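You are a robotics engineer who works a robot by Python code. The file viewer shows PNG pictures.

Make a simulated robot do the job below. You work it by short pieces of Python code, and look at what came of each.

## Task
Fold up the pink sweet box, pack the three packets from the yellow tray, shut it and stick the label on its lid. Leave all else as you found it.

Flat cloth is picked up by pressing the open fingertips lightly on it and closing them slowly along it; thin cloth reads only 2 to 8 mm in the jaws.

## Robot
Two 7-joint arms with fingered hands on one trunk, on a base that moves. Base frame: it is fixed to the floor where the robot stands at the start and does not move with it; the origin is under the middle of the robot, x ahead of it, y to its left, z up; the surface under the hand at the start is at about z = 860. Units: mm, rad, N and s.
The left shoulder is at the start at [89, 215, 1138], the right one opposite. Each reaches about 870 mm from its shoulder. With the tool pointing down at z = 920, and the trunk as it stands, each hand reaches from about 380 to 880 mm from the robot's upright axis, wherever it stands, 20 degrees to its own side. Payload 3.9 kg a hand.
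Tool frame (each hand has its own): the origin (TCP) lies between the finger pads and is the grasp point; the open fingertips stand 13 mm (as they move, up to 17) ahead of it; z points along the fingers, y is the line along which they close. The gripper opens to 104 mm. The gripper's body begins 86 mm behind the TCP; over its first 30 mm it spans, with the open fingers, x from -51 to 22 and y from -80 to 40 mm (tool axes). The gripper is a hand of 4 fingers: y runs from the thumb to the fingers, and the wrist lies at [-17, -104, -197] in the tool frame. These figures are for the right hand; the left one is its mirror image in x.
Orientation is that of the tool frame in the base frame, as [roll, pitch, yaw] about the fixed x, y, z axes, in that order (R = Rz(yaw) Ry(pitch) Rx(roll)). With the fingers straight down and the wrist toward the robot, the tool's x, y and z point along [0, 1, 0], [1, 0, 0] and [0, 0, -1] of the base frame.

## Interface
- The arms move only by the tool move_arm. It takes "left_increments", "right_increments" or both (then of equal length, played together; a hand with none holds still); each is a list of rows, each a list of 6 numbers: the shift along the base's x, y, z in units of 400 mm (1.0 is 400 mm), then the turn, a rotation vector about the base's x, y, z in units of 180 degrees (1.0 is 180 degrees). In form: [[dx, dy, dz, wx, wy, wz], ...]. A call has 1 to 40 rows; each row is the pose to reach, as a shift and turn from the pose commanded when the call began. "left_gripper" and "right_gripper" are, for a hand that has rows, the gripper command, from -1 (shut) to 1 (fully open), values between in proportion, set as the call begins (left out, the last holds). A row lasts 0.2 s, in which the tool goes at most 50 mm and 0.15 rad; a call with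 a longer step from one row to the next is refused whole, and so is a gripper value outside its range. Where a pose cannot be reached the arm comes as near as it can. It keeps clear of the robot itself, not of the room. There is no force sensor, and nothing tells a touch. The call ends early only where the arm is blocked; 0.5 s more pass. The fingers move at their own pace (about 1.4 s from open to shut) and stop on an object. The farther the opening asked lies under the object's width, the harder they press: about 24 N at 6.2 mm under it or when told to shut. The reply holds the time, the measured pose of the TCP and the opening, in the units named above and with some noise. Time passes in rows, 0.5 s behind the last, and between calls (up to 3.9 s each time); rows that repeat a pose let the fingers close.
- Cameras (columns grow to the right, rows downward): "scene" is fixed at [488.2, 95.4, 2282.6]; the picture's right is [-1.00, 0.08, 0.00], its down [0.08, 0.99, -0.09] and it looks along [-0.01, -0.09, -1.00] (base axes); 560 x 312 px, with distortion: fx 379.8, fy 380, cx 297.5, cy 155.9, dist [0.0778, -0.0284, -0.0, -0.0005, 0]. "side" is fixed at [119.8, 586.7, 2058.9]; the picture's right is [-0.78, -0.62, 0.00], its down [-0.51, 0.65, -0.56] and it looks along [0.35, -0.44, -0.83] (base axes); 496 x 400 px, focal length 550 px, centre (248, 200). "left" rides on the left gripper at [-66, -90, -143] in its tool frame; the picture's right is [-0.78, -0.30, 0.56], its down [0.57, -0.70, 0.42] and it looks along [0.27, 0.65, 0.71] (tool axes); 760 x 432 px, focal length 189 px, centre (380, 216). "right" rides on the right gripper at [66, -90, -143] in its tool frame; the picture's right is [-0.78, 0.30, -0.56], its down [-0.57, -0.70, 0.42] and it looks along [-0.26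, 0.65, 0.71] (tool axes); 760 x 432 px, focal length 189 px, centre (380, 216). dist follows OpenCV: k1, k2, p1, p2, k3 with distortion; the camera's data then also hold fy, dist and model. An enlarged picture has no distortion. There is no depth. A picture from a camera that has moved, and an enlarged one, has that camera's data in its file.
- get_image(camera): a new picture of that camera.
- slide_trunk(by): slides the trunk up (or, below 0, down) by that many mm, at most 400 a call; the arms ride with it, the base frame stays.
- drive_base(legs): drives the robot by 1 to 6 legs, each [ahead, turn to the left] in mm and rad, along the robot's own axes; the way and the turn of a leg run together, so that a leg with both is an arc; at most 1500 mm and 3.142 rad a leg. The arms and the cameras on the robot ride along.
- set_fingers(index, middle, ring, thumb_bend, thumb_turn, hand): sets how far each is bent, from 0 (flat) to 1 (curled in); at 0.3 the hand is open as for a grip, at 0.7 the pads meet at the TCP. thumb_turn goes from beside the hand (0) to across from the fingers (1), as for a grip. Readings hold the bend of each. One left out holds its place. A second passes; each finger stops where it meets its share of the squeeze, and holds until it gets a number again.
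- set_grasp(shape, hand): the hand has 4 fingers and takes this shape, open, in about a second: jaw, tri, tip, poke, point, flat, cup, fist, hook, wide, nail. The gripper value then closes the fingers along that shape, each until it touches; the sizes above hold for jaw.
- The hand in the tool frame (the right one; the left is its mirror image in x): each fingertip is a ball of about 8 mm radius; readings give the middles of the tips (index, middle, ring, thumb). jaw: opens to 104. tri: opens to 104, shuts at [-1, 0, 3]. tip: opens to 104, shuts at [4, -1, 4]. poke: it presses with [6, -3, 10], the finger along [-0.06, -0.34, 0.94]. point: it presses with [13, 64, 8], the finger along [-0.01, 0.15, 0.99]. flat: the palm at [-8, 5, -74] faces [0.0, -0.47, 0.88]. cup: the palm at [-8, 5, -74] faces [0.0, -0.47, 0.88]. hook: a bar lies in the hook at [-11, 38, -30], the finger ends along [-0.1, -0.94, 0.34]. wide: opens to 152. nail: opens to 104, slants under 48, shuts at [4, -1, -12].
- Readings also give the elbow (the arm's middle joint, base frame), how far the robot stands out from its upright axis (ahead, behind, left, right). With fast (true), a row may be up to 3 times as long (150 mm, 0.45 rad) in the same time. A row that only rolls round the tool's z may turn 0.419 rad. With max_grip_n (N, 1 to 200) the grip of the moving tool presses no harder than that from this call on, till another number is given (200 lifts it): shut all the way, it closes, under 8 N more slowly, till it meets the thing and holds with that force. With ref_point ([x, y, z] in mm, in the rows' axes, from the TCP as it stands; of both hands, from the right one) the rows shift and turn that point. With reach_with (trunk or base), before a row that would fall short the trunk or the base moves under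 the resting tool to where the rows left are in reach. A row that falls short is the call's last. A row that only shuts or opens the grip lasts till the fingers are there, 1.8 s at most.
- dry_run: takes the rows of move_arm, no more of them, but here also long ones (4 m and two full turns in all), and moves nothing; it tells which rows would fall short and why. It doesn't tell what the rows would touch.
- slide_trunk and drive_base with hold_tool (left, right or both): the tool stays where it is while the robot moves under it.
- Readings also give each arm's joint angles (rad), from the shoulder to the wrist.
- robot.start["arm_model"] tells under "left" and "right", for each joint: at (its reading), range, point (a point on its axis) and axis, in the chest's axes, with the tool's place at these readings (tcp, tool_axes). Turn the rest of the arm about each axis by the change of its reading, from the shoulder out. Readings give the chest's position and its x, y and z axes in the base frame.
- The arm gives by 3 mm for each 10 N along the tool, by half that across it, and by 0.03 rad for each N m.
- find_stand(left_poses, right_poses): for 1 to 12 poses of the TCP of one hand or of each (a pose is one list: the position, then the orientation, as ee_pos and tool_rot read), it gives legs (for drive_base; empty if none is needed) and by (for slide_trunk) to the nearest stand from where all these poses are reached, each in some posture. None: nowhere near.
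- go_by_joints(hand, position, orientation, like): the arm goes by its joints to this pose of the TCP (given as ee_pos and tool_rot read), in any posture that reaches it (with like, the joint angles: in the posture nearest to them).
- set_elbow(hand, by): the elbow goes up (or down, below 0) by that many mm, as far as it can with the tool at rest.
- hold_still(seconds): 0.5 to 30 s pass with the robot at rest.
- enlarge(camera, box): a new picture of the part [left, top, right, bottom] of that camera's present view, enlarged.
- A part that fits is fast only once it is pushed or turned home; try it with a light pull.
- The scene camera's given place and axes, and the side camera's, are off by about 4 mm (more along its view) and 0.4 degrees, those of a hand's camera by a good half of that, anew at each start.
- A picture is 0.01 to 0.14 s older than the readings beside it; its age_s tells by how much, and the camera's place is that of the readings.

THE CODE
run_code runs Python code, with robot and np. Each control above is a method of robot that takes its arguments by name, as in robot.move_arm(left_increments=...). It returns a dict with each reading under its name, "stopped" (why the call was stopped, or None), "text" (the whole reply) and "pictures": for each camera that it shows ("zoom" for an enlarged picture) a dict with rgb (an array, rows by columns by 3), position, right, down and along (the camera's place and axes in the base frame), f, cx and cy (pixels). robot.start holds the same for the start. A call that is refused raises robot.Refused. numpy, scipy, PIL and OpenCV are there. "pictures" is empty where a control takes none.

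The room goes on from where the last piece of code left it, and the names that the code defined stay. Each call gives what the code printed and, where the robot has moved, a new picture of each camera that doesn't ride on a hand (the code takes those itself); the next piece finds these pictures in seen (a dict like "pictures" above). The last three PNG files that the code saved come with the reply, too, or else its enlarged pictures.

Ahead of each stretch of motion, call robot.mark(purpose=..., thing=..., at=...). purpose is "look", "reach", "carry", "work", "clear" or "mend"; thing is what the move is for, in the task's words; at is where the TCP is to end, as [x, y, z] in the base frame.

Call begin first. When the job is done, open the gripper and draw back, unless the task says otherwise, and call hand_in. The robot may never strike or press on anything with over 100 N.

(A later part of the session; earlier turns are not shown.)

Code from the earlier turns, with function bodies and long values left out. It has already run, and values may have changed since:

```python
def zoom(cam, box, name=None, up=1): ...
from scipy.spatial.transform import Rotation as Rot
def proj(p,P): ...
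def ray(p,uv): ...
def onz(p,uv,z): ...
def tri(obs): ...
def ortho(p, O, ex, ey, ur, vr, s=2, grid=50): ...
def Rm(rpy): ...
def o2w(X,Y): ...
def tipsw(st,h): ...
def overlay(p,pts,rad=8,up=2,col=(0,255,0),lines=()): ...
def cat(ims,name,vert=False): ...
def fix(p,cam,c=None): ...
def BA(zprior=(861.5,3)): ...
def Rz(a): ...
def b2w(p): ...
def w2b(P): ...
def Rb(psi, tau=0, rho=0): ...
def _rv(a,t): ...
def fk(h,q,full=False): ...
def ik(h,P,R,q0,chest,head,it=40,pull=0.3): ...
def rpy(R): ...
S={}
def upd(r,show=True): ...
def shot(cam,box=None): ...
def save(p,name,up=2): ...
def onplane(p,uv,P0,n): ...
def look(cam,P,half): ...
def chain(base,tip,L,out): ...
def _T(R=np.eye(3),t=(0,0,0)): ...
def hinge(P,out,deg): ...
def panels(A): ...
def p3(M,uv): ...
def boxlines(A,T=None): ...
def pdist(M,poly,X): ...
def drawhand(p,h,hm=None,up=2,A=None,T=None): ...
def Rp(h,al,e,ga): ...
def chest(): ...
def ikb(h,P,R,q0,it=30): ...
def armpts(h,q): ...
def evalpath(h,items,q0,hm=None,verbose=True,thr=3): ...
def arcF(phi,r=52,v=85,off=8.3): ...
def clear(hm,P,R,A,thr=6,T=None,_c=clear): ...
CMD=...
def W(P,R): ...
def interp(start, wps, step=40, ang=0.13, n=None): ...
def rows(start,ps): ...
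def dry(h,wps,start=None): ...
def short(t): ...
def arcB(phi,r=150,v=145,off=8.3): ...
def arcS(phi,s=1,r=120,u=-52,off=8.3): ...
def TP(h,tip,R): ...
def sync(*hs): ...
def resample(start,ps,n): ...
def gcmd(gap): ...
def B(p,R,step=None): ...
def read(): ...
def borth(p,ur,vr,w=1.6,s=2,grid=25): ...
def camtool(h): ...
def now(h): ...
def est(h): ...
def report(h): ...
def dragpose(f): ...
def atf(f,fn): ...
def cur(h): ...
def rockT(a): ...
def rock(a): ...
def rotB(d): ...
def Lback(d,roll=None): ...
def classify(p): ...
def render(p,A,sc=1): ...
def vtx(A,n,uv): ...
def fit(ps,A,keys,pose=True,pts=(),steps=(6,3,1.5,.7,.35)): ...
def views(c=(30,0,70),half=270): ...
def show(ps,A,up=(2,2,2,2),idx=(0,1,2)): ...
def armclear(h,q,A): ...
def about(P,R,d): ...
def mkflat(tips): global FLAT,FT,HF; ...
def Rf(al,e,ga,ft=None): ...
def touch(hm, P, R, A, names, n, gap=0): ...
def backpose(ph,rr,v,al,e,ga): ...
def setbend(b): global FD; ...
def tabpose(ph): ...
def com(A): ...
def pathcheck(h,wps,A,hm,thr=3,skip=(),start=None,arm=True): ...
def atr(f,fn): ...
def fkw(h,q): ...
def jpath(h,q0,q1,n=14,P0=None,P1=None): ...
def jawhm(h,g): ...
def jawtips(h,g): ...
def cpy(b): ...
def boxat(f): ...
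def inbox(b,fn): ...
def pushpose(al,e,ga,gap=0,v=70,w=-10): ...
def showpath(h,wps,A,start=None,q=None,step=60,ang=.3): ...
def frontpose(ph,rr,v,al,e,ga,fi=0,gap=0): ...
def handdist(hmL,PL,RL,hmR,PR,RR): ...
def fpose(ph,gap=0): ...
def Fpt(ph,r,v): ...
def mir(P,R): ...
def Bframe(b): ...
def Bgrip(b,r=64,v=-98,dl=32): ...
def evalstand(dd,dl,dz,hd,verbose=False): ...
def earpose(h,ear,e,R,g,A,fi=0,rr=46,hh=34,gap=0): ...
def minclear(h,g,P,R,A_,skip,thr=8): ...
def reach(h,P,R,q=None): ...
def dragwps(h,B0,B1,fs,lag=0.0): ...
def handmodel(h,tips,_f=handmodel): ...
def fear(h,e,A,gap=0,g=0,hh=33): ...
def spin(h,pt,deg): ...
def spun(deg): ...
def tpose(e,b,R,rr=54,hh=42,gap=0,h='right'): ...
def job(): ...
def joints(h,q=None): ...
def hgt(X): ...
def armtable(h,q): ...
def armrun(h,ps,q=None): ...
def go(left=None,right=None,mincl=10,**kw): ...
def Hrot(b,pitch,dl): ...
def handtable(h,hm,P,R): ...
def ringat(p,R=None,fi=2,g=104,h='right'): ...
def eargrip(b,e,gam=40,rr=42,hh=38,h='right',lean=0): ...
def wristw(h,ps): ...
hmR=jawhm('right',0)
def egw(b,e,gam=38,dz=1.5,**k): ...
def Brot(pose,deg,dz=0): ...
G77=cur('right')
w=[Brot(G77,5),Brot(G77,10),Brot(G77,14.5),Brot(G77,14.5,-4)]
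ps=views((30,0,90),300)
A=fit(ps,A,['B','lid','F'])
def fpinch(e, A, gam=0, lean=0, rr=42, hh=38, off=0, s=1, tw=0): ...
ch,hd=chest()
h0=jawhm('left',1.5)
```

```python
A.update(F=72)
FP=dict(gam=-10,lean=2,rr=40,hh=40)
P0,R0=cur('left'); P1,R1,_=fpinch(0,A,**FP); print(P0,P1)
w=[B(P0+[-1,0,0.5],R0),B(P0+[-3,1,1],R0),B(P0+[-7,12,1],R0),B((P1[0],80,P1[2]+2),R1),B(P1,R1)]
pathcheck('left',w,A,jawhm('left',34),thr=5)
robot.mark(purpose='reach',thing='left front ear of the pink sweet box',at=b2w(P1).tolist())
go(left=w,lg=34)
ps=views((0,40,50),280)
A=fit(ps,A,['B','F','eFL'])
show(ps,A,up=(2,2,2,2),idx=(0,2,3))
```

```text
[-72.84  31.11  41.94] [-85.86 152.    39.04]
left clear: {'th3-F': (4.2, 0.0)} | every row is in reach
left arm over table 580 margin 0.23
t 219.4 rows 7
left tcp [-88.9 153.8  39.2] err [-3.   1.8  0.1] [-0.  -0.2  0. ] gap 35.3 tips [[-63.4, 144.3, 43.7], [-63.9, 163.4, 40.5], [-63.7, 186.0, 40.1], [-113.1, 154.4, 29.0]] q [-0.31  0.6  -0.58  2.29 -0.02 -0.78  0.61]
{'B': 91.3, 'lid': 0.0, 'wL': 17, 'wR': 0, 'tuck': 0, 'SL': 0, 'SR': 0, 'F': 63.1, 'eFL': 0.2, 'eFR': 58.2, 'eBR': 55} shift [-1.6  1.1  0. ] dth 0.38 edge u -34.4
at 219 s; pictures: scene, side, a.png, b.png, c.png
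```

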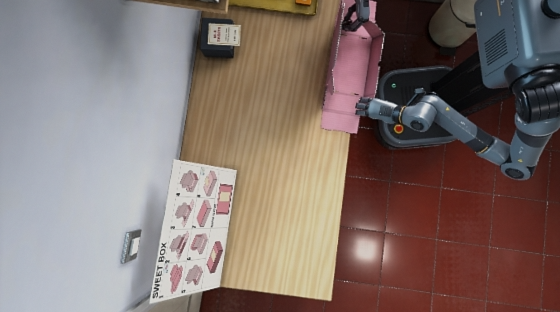

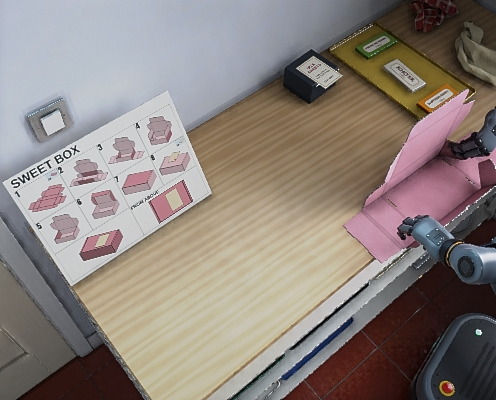

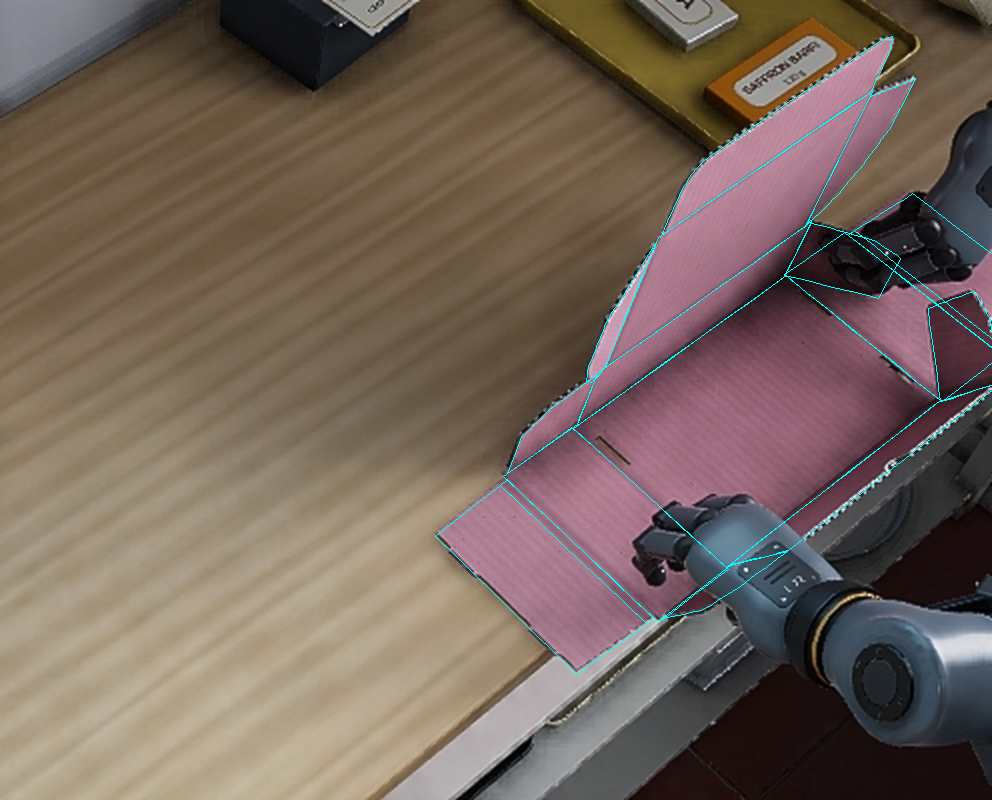

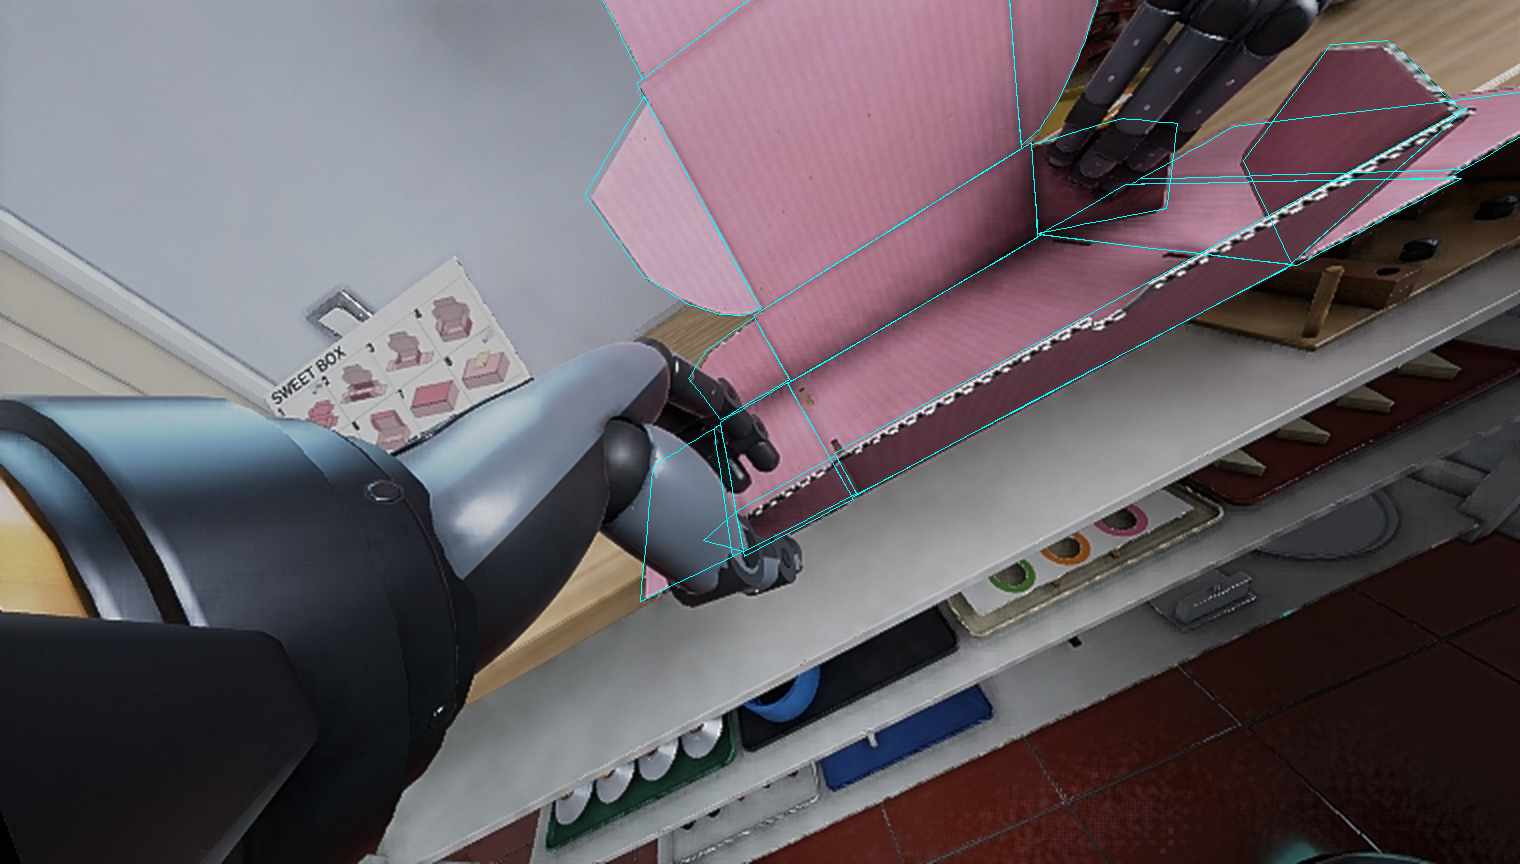

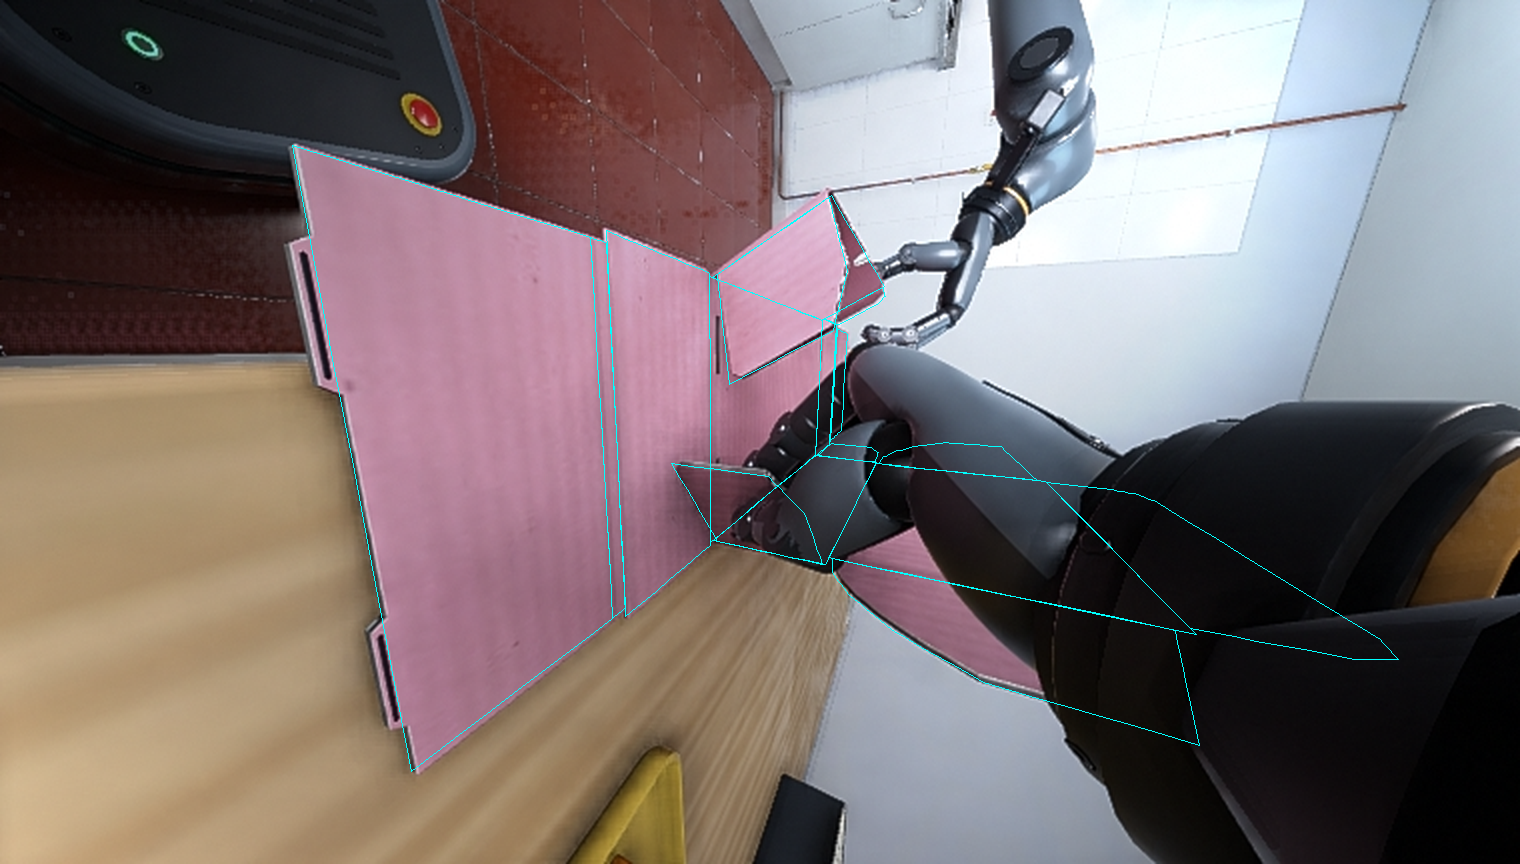

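```python
A.update(eFL=0)
P1,R1,_=fpinch(0,dict(A,F=65),**FP); print(P1,cur('left')[0])
robot.mark(purpose='reach',thing='left front ear of the pink sweet box',at=b2w(P1).tolist())
P0,R0=cur('left')
go(left=[B((P0+P1)/2+[1,-0.5,0],R1),B(P1+[1.5,-1,0],R1)],lg=0,hold=5,ang=0.1)
ps=views((0,40,50),280)
A=fit(ps,A,['F','eFL'])
show(ps,A,up=(2,2,2,2),idx=(0,2,3))
```

```text
[-90.4  152.    37.25] [-83.27 151.44  39.04]
left arm over table 603 margin 0.26
t 221.5 rows 8
left tcp [-91.3 152.8  37.7] err [-2.4  1.8  0.4] [ 0.  -0.3 -0.2] gap 0.1 tips [[-85.1, 145.1, 37.6], [-84.9, 163.4, 34.2], [-86.6, 182.0, 32.6], [-98.6, 151.9, 32.3]] q [-0.43  0.55 -0.57  2.26 -0.15 -0.58  0.59]
{'B': 91.3, 'lid': 0.0, 'wL': 17, 'wR': 0, 'tuck': 0, 'SL': 0, 'SR': 0, 'F': 69.1, 'eFL': 7.5, 'eFR': 58.2, 'eBR': 55} shift [ 0.4 -0.5  0. ] dth 0.0 edge u -34.8
at 222 s; pictures: scene, side, a.png, b.png, c.png
```

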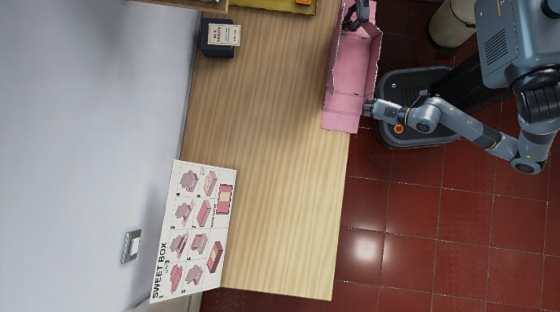

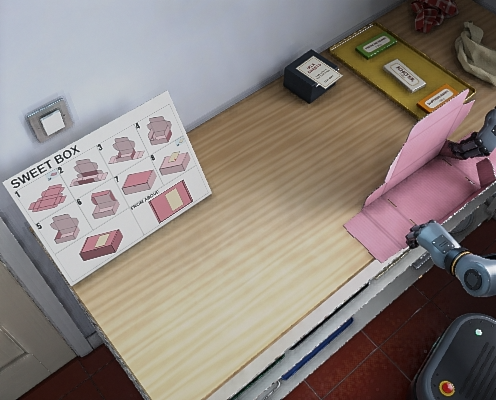

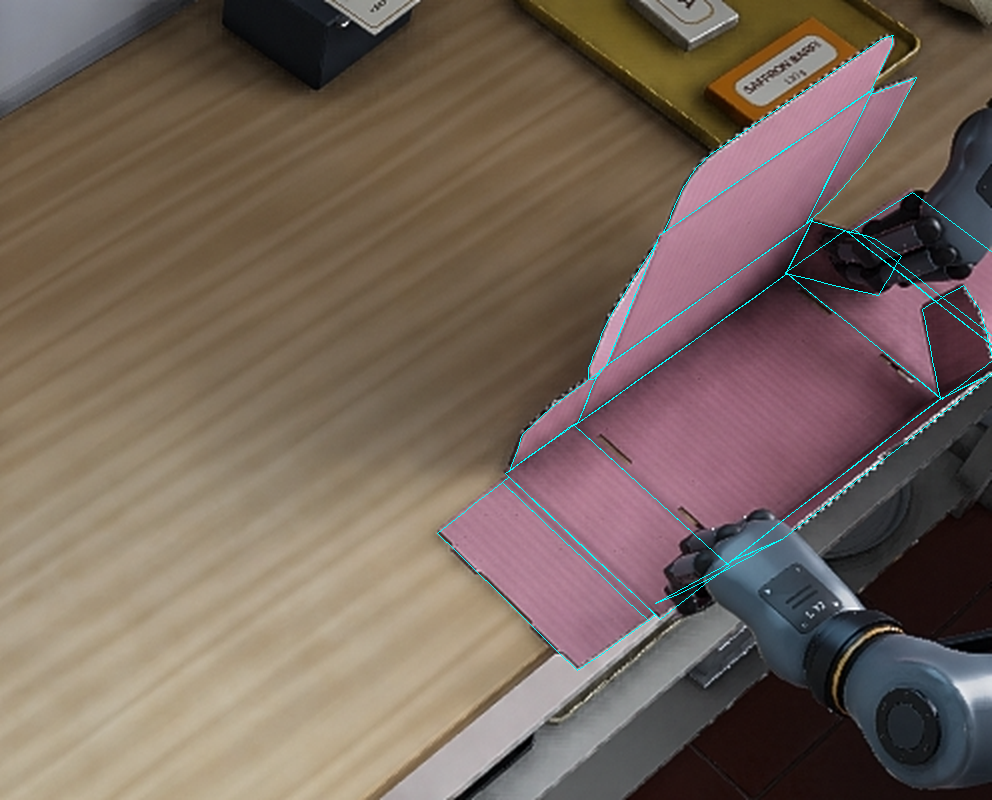

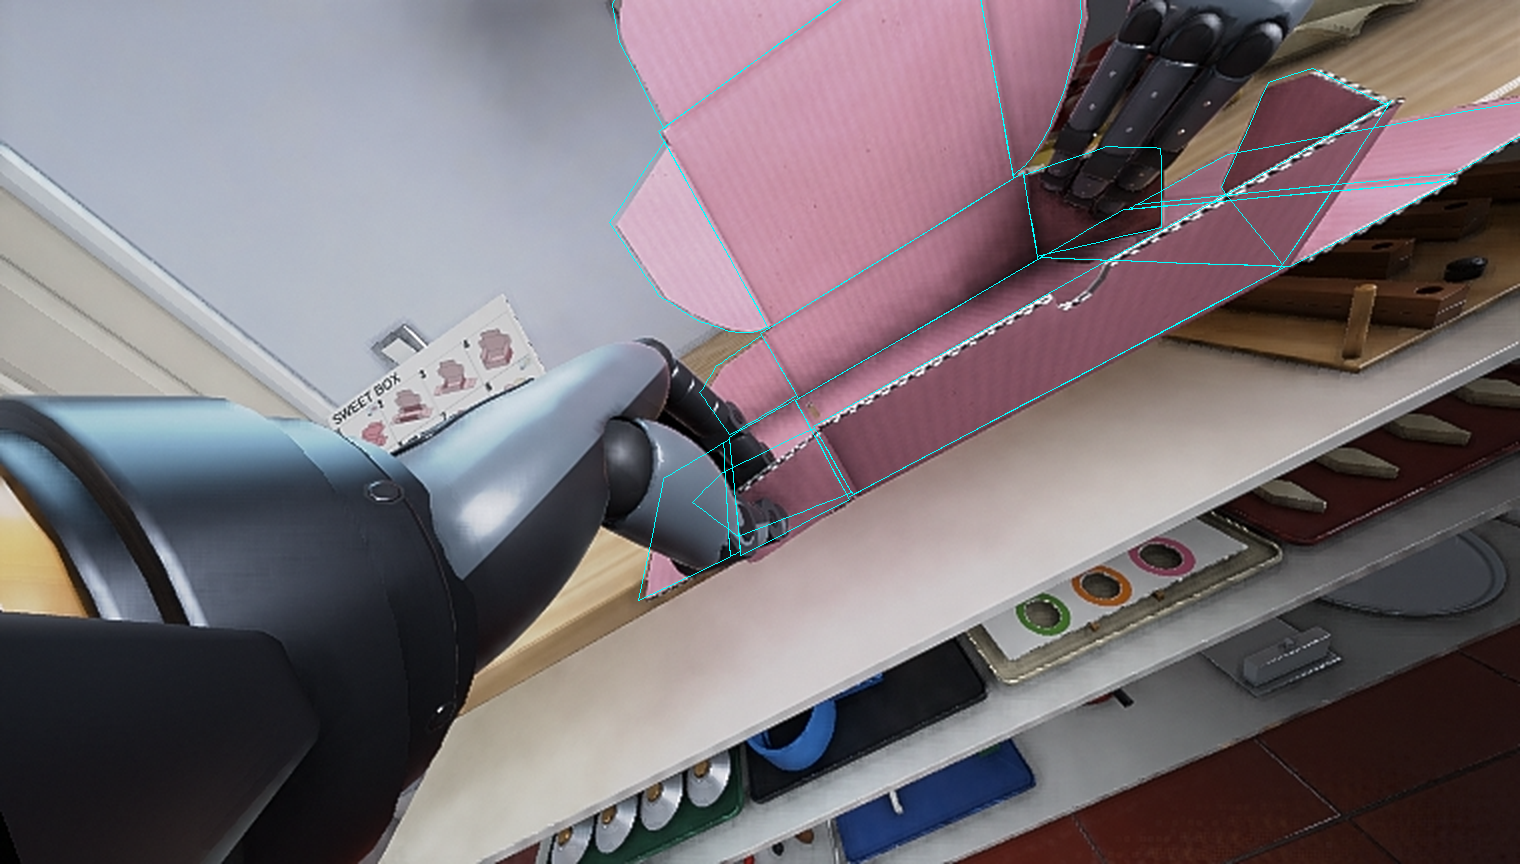

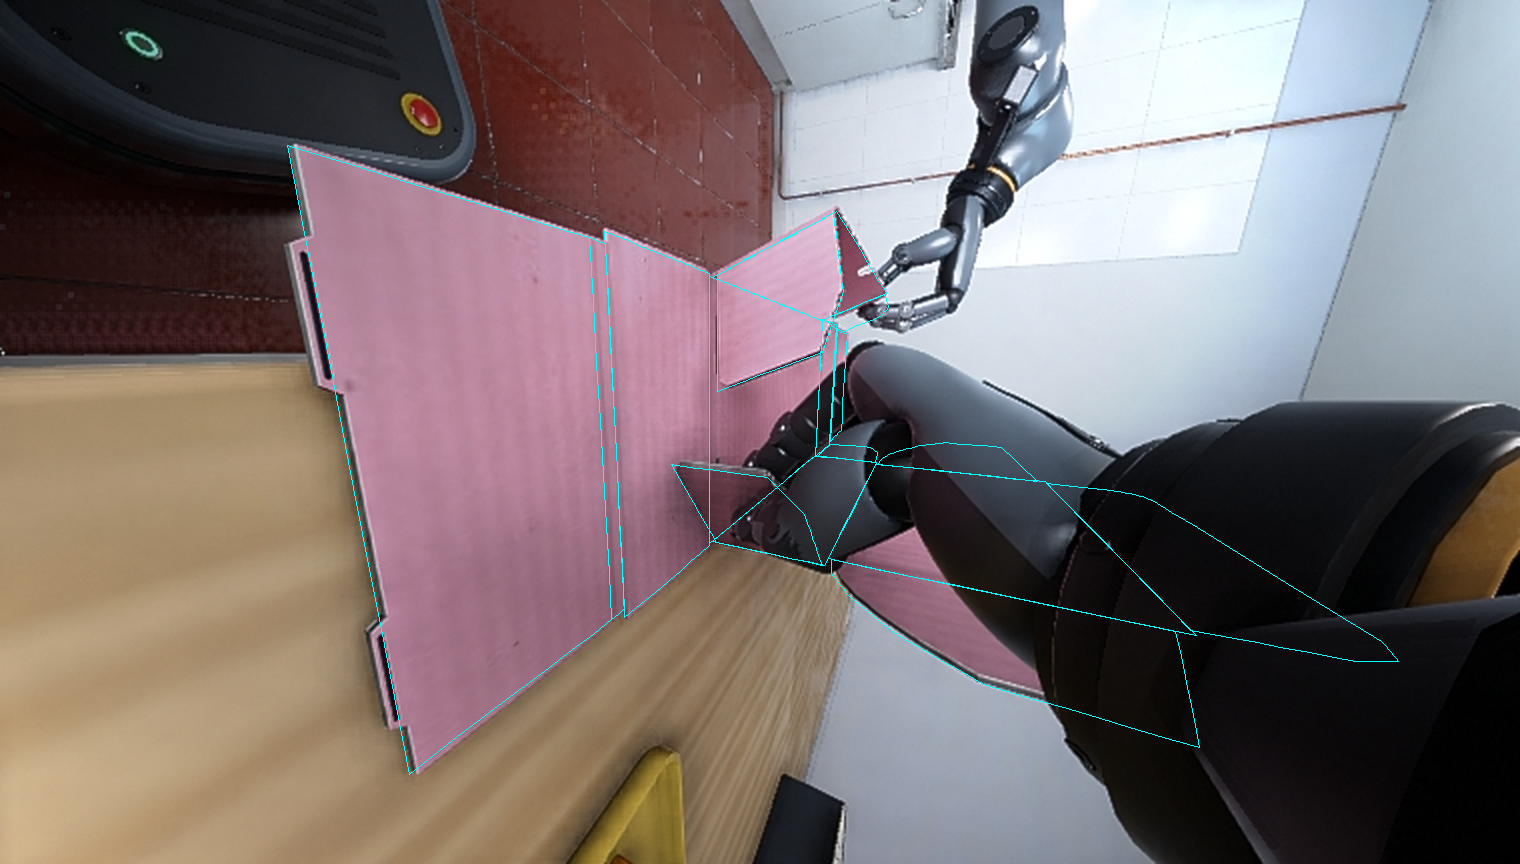

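```python
def hrot(pose,pt,ax,deg):
    P,R=pose; ax=np.array(ax,float); ax/=np.linalg.norm(ax); Q=Rot.from_rotvec(ax*np.radians(deg)).as_matrix(); pt=np.array(pt,float); return pt+Q@(P-pt),Q@R
GL=cur('left'); Fa=np.array([-np.cos(np.radians(67)),0,np.sin(np.radians(67))]); Fp=np.array([-73.5+2,112-1.5,1])
w=[hrot(GL,Fp,Fa,-d) for d in np.arange(7,71,7)]
print([p[0].round() for p in w[::3]])
robot.mark(purpose='work',thing='left front ear of the pink sweet box',at=b2w(hrot(GL,Fp,Fa,-135)[0]).tolist())
go(left=[B(*p) for p in w])
ps=views((0,40,50),280)
A.update(eFL=62)
A=fit(ps,A,['F','eFL'])
show(ps,A,up=(2,2,2,2),idx=(0,2,3))
```

```text
[array([-85., 151.,  39.]), array([-71., 148.,  45.]), array([-60., 139.,  50.]), array([-53., 127.,  53.])]
left arm over table 614 margin 0.25
t 224.1 rows 10
left tcp [-52.8 127.8  52.5] err [-0.3  1.2 -0.4] [-0.4  0.1 -0. ] gap 0.1 tips [[-56.8, 119.3, 49.4], [-40.3, 127.8, 51.6], [-25.4, 137.0, 58.1], [-55.6, 135.8, 49.0]] q [ 0.85  1.26 -1.33  2.2   1.3  -0.44 -0.48]
{'B': 91.3, 'lid': 0.0, 'wL': 17, 'wR': 0, 'tuck': 0, 'SL': 0, 'SR': 0, 'F': 71.7, 'eFL': 82.9, 'eFR': 58.2, 'eBR': 55} shift [-0.4 -1.3  0. ] dth 0.18 edge u -34.3
at 224 s; pictures: scene, side, a.png, b.png, c.png
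```

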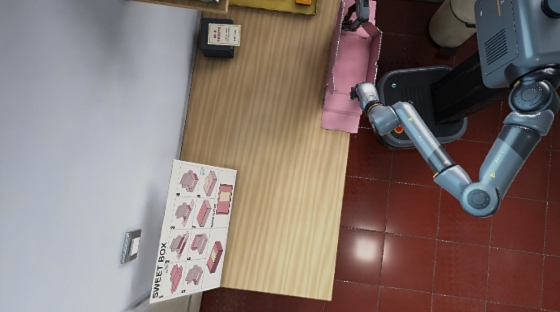

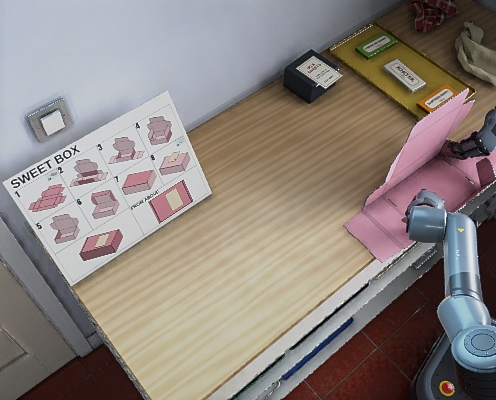

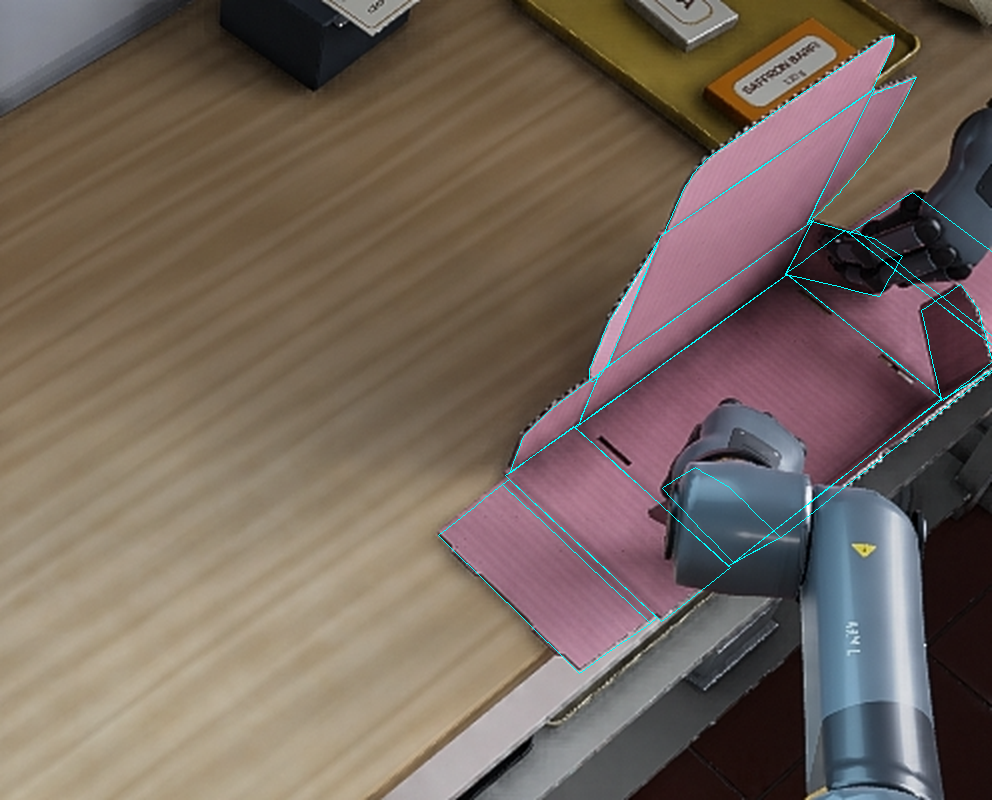

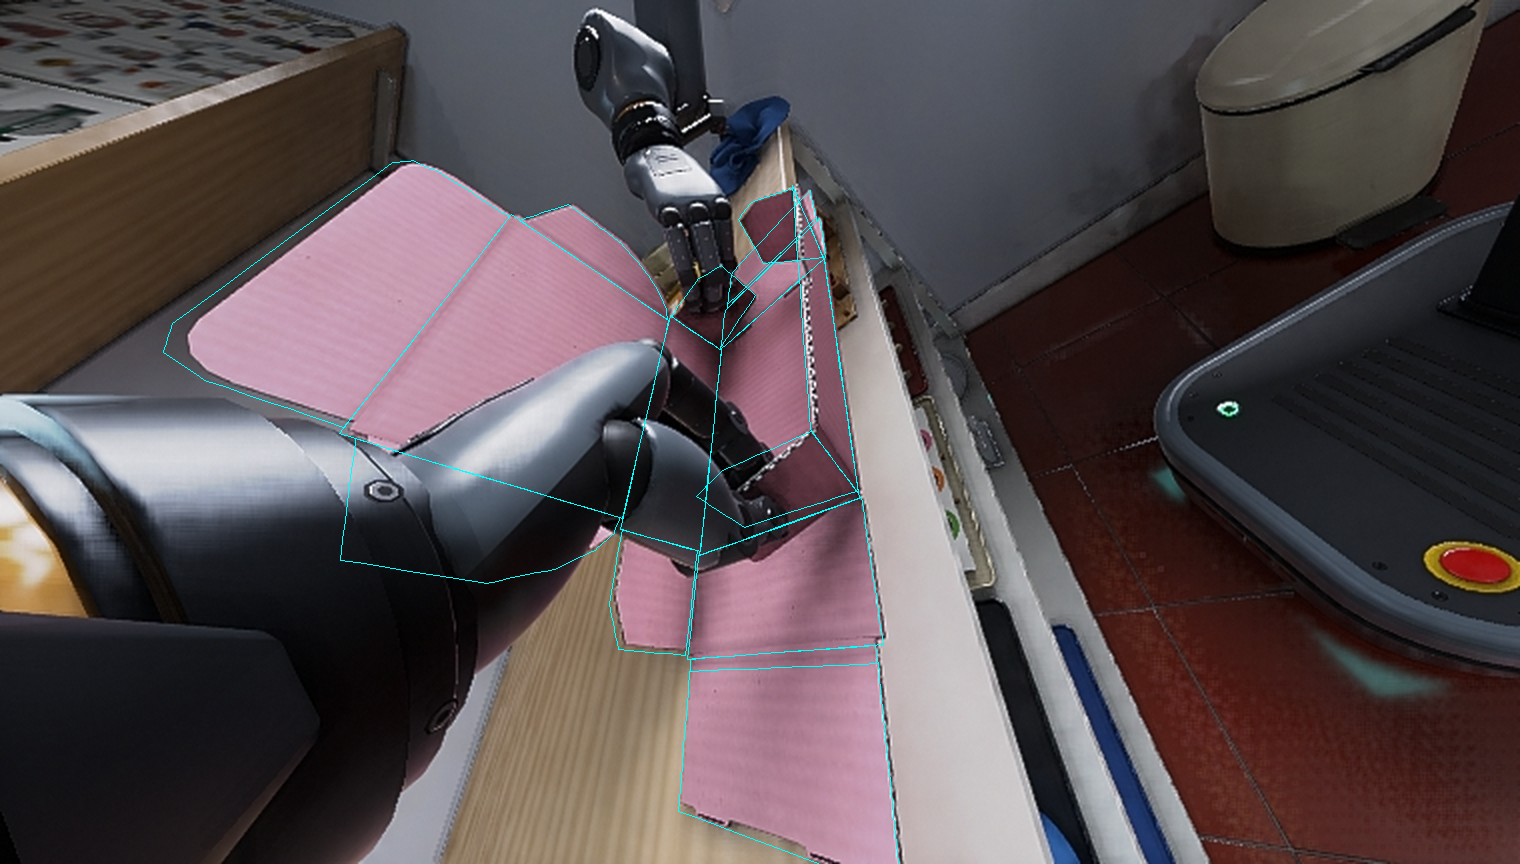

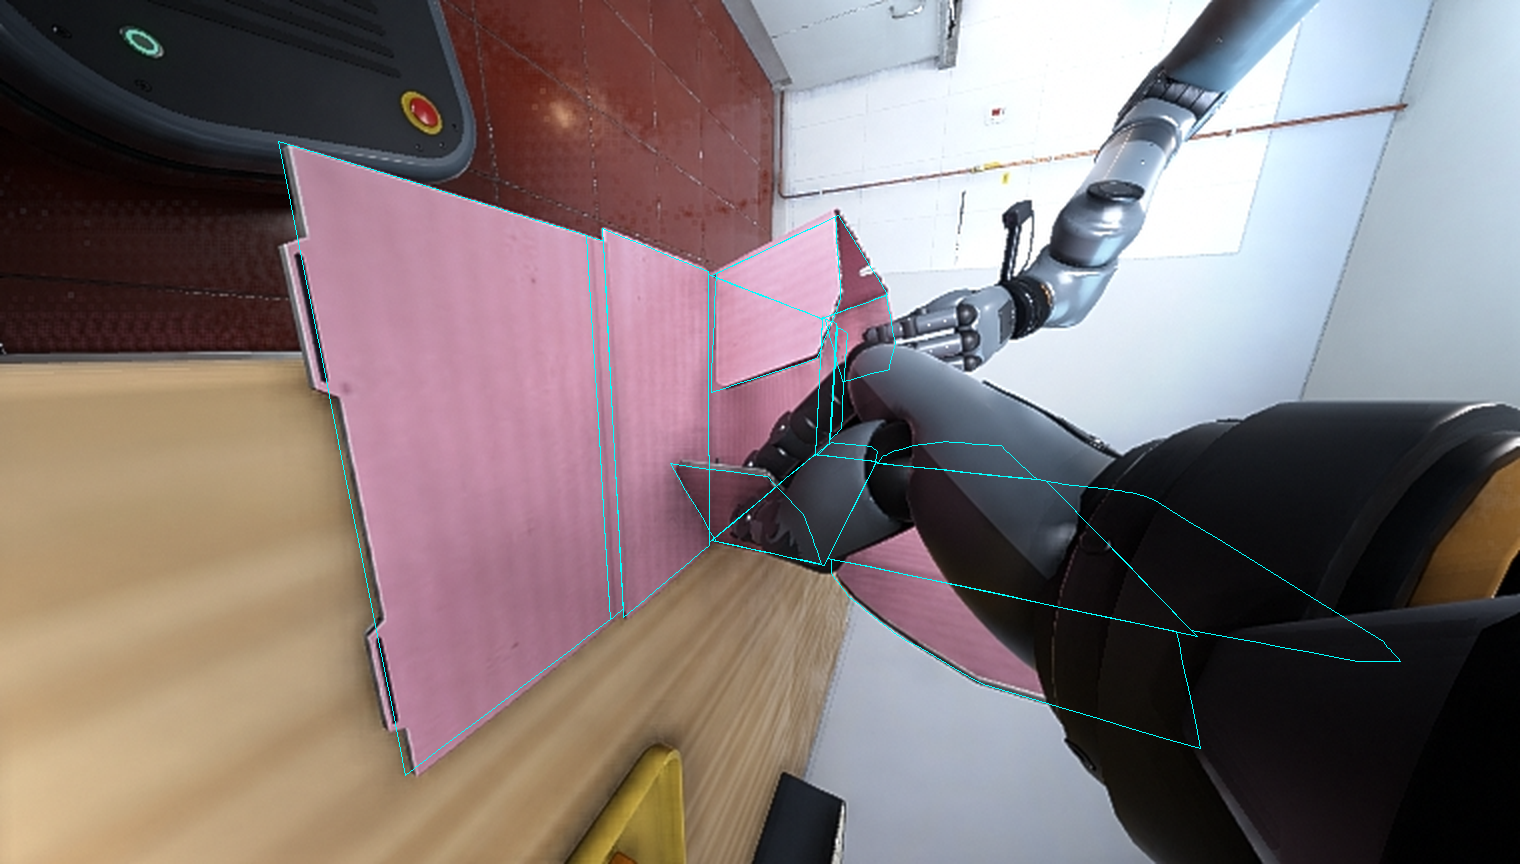

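```python
A.update(eFL=64,F=70)
w=[hrot(GL,Fp,Fa,-d) for d in np.arange(77,134,7)]
for d,p in zip(np.arange(77,134,7),w): print(d,p[0].round(),{k:v for k,v in clear(jawhm('left',1.5),*p,dict(A,eFL=d-6),7).items() if 'eFL' not in k})
q=showpath('left',[B(*w[-1])],A)
go(left=[B(*p) for p in w])
ps=views((0,40,50),280)
A.update(eFL=126)
A=fit(ps,A,['F'])
show(ps,A,up=(2,2,2,2),idx=(0,2,3))
```

```text
77 [-51. 122.  54.] {}
84 [-50. 117.  54.] {}
91 [-50. 112.  54.] {}
98 [-50. 107.  54.] {}
105 [-50. 102.  54.] {}
112 [-52.  97.  53.] {}
119 [-53.  93.  53.] {}
126 [-56.  88.  52.] {'index1-F': 6.6, 'index2-F': 5.7}
133 [-58.  84.  50.] {'index1-F': 2.8, 'index2-F': 1.0, 'index3-F': 5.7}
[-53. 117.  52.] 0 0.36 [ 1.    1.18 -1.38  2.15  1.52 -0.59 -0.79] 127.0
[-55. 106.  52.] 0 0.42 [ 1.06  1.08 -1.37  2.09  1.61 -0.79 -1.02] 103.0
[-57.  95.  51.] 0 0.48 [ 1.11  0.98 -1.37  2.03  1.64 -0.97 -1.18] 87.0
[-58.  84.  50.] 0 0.53 [ 1.17  0.87 -1.4   1.98  1.64 -1.14 -1.33] 67.0
left arm over table 195 margin 0.33
t 226.3 rows 9
left tcp [-60.1  84.7  50.4] err [-1.8  0.5 -0. ] [ 0.1  0.2 -0. ] gap 0.1 tips [[-68.6, 85.2, 45.4], [-53.2, 74.7, 47.2], [-38.7, 64.9, 54.2], [-54.3, 91.8, 50.6]] q [ 1.2   0.87 -1.44  1.98  1.66 -1.1  -1.33]
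{'B': 91.3, 'lid': 0.0, 'wL': 17, 'wR': 0, 'tuck': 0, 'SL': 0, 'SR': 0, 'F': 68.5, 'eFL': 126, 'eFR': 58.2, 'eBR': 55} shift [-0.7 -1.6  0. ] dth 0.75 edge u -33.6
at 226 s; pictures: scene, side, a.png, b.png, c.png
```

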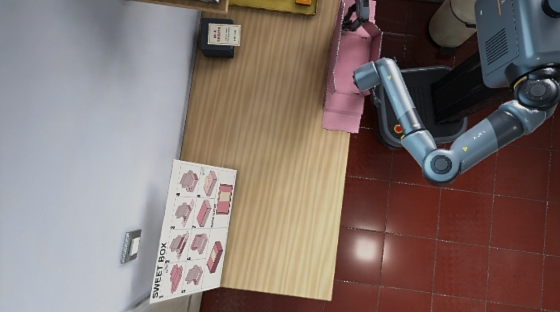

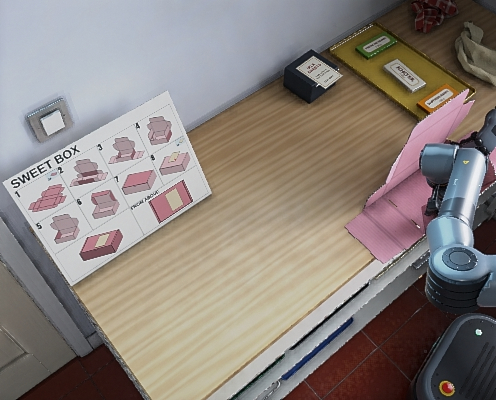

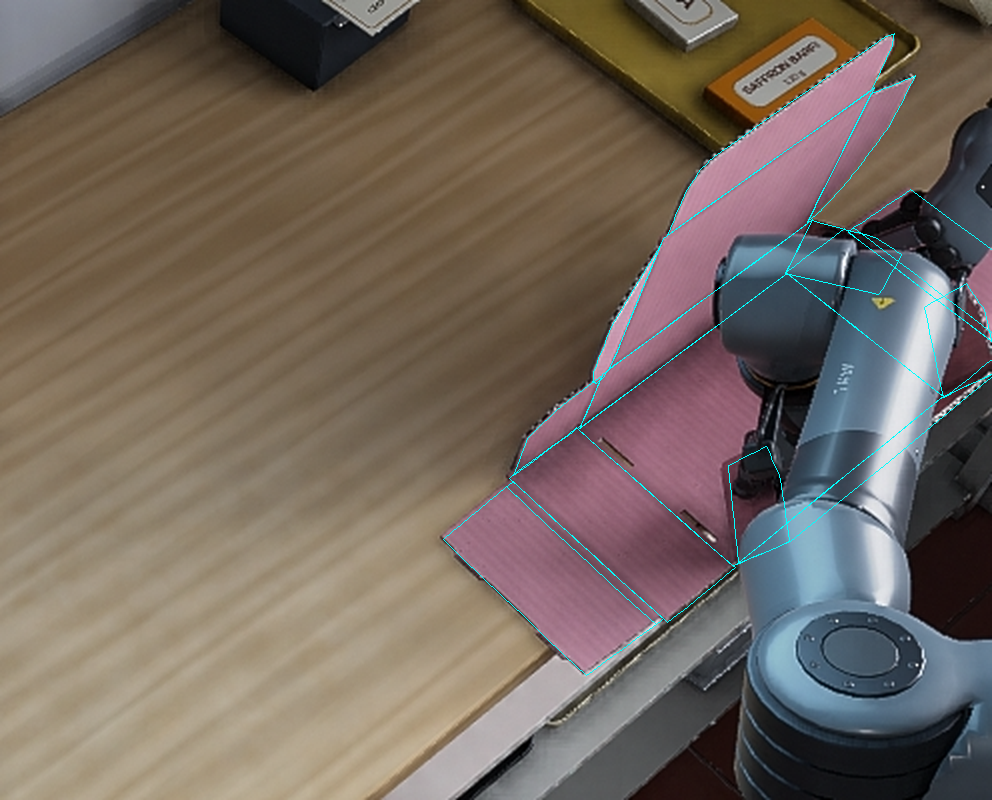

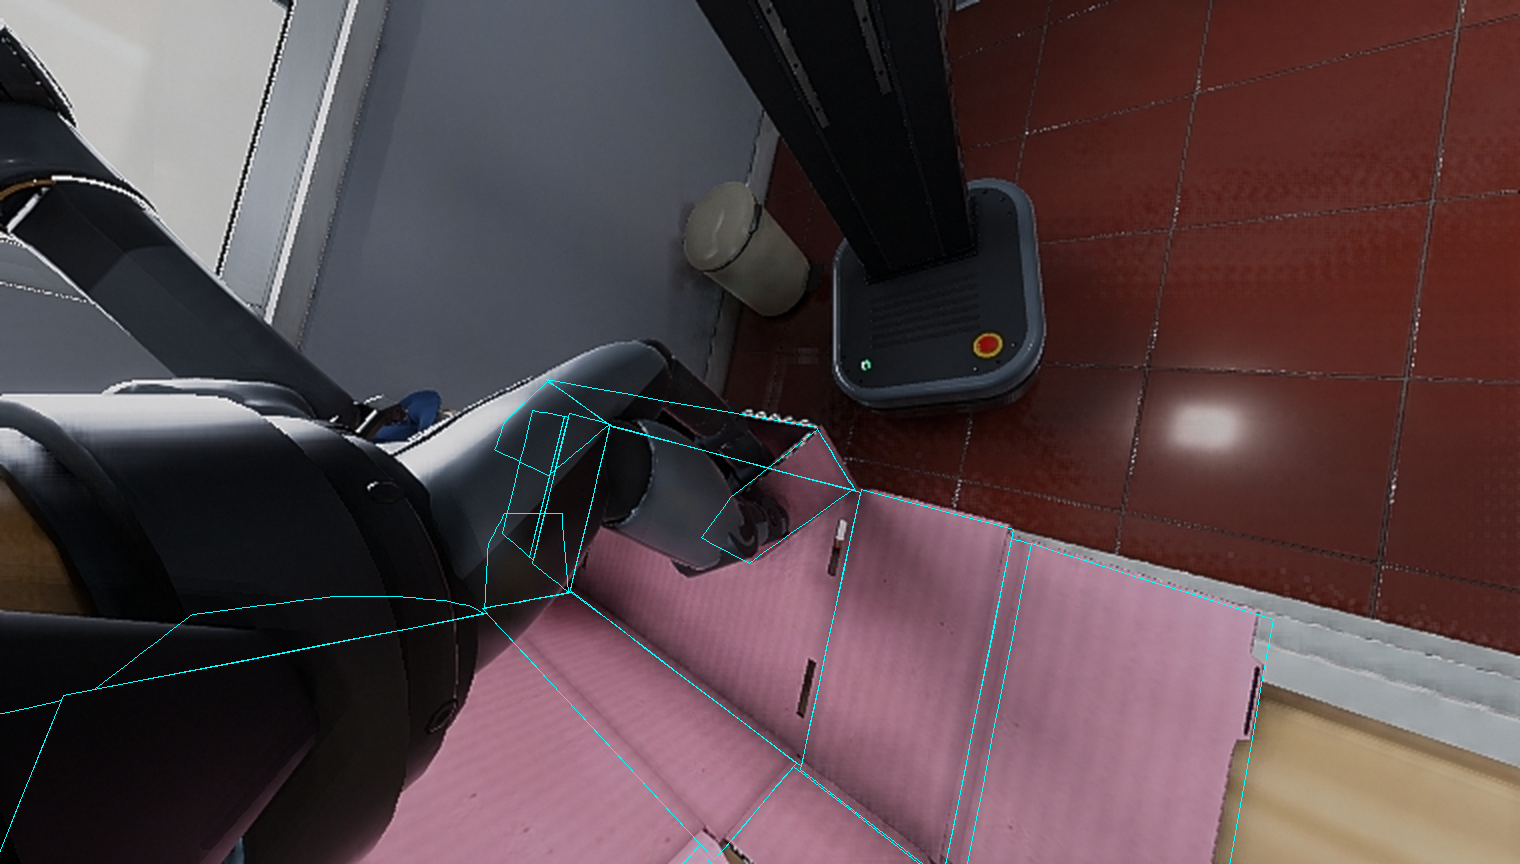

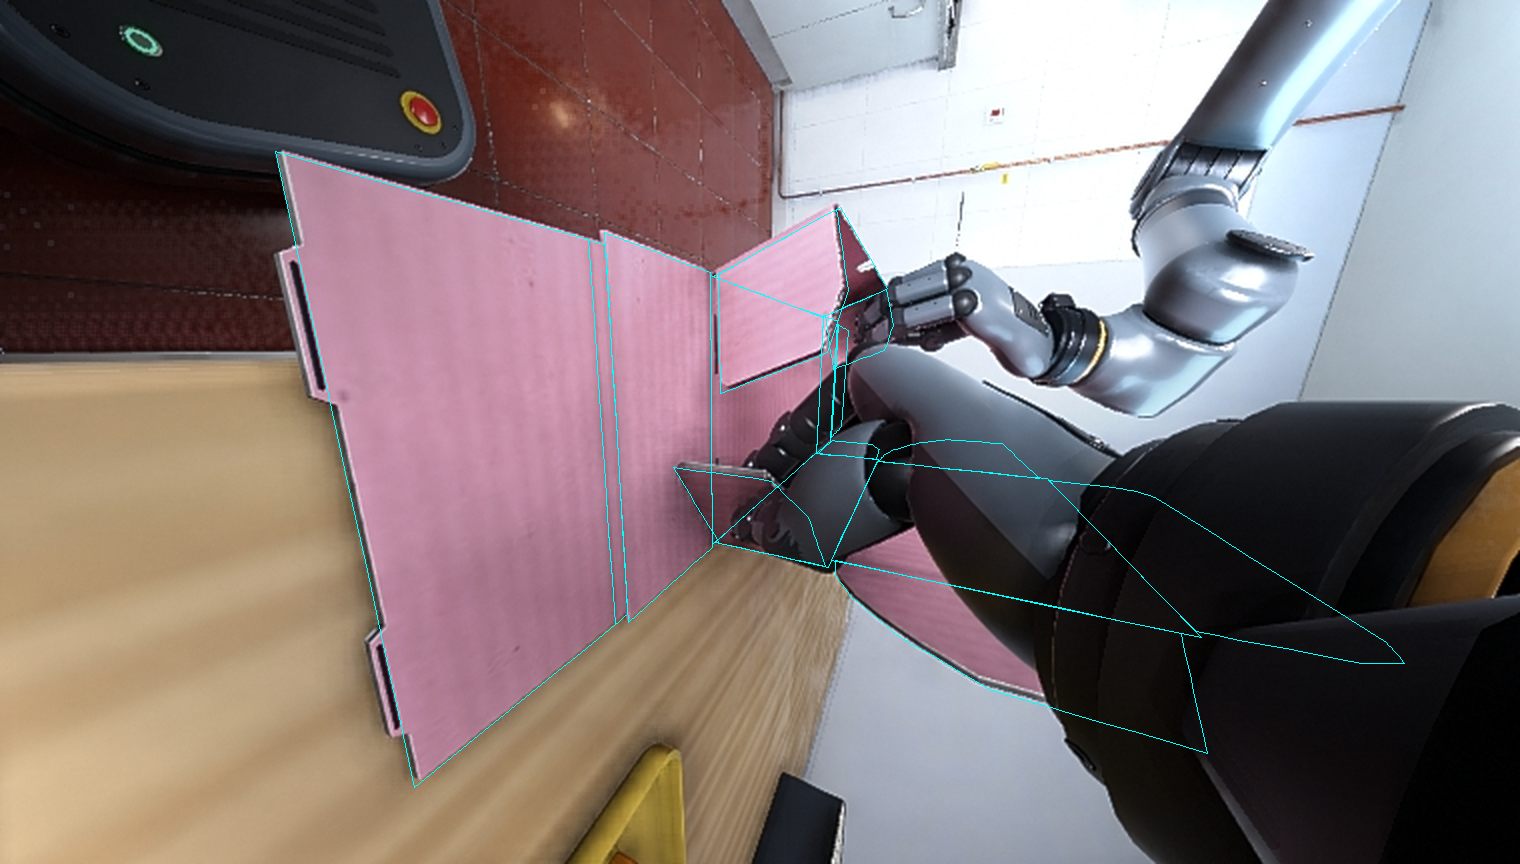

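```python
A.update(eFL=66,F=64,eBL=0)
RB=Rb(-55,38,-8); hs=jawhm('left',0)
ch,hd=chest(); q=np.array(S['left_joint angles'])
for e in (0,15,30,45,60,75,90,105,120,132):
    P,R,A_=earpose('left','eBL',e,RB,0,A)
    Pw,Rw=W(P,R)[:2]; q,er,m,el=ik('left',Pw,Rw,q,ch,hd,it=40)
    print(e,P.round(),round(er),round(m,2),q.round(2),armtable('left',q),armclear('left',q,A_),handtable('left',hs,Pw,Rw),clear(hs,P,R,A_,8))
```

```text
0 [ 96. 169.  33.] 0 0.92 [ 0.48  0.56 -0.42  1.31  1.94 -0.93 -1.23] 55 116.0 17 {'th1-eBL': 7.6, 'th2-eBL': 0.0, 'th3-eBL': 2.2}
15 [ 73. 171.  32.] 0 0.89 [ 0.36  0.49 -0.28  1.42  1.78 -1.   -1.17] 55 117.0 16 {'index2-eBL': 2.3, 'index3-eBL': 4.1, 'th2-eBL': 0.1, 'th3-eBL': 0.5}
30 [ 58. 167.  32.] 0 0.85 [ 0.29  0.45 -0.22  1.5   1.7  -1.04 -1.14] 55 114.0 16 {'index2-eBL': 0.1, 'index3-eBL': 0.6, 'th2-eBL': 4.0, 'th3-eBL': 3.8}
45 [ 47. 161.  32.] 0 0.82 [ 0.24  0.42 -0.19  1.55  1.65 -1.05 -1.12] 55 110.0 16 {'index2-eBL': 0.4, 'index3-eBL': 0.0, 'th3-eBL': 7.1}
60 [ 38. 153.  31.] 0 0.81 [ 0.2   0.4  -0.19  1.6   1.62 -1.05 -1.1 ] 55 105.0 15 {'index2-eBL': 1.1, 'index3-eBL': 0.0}
75 [ 31. 143.  31.] 0 0.79 [ 0.17  0.39 -0.2   1.64  1.59 -1.04 -1.08] 55 100.0 15 {'index2-eBL': 1.6, 'index3-eBL': -0.0}
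90 [ 27. 131.  31.] 0 0.78 [ 0.15  0.38 -0.22  1.67  1.57 -1.02 -1.07] 55 94.0 15 {'index2-eBL': 1.9, 'index3-eBL': -0.0}
105 [ 27. 119.  31.] 0 0.77 [ 0.15  0.37 -0.24  1.69  1.55 -1.   -1.05] 55 89.0 15 {'index2-eBL': 1.9, 'index3-eBL': 0.0, 'middle3-eBL': 6.1, 'ring1-wL': 2.5, 'ring2-wL': 5.2, 'palm-wL': 6.8}
120 [ 29. 107.  31.] 0 0.76 [ 0.15  0.36 -0.26  1.69  1.53 -0.98 -1.03] 55 85.0 15 {'ring2-B': 4.8, 'ring3-B': 6.7, 'index2-eBL': 1.7, 'index3-eBL': 0.0, 'middle2-eBL': 4.6, 'middle3-eBL': 1.6, 'ring2-eBL': 3.8, 'ring3-eBL': 5.7, 'ring1-wL': -6.4, 'ring2-wL': -1.9, 'palm-wL': -3.3}
132 [ 30. 102.  31.] 0 0.76 [ 0.16  0.36 -0.28  1.7   1.52 -0.97 -1.03] 55 84.0 15 {'ring1-B': 5.6, 'ring2-B': 1.1, 'ring3-B': 3.0, 'index2-eBL': 6.1, 'index3-eBL': 4.8, 'middle2-eBL': 5.0, 'middle3-eBL': 2.6, 'ring1-eBL': 6.2, 'ring2-eBL': -0.0, 'ring3-eBL': 1.9, 'ring1-wL': -8.1, 'ring2-wL': -4.3, 'palm-wL': -7.0}
at 226 s; pictures: none, as the robot has not moved
```

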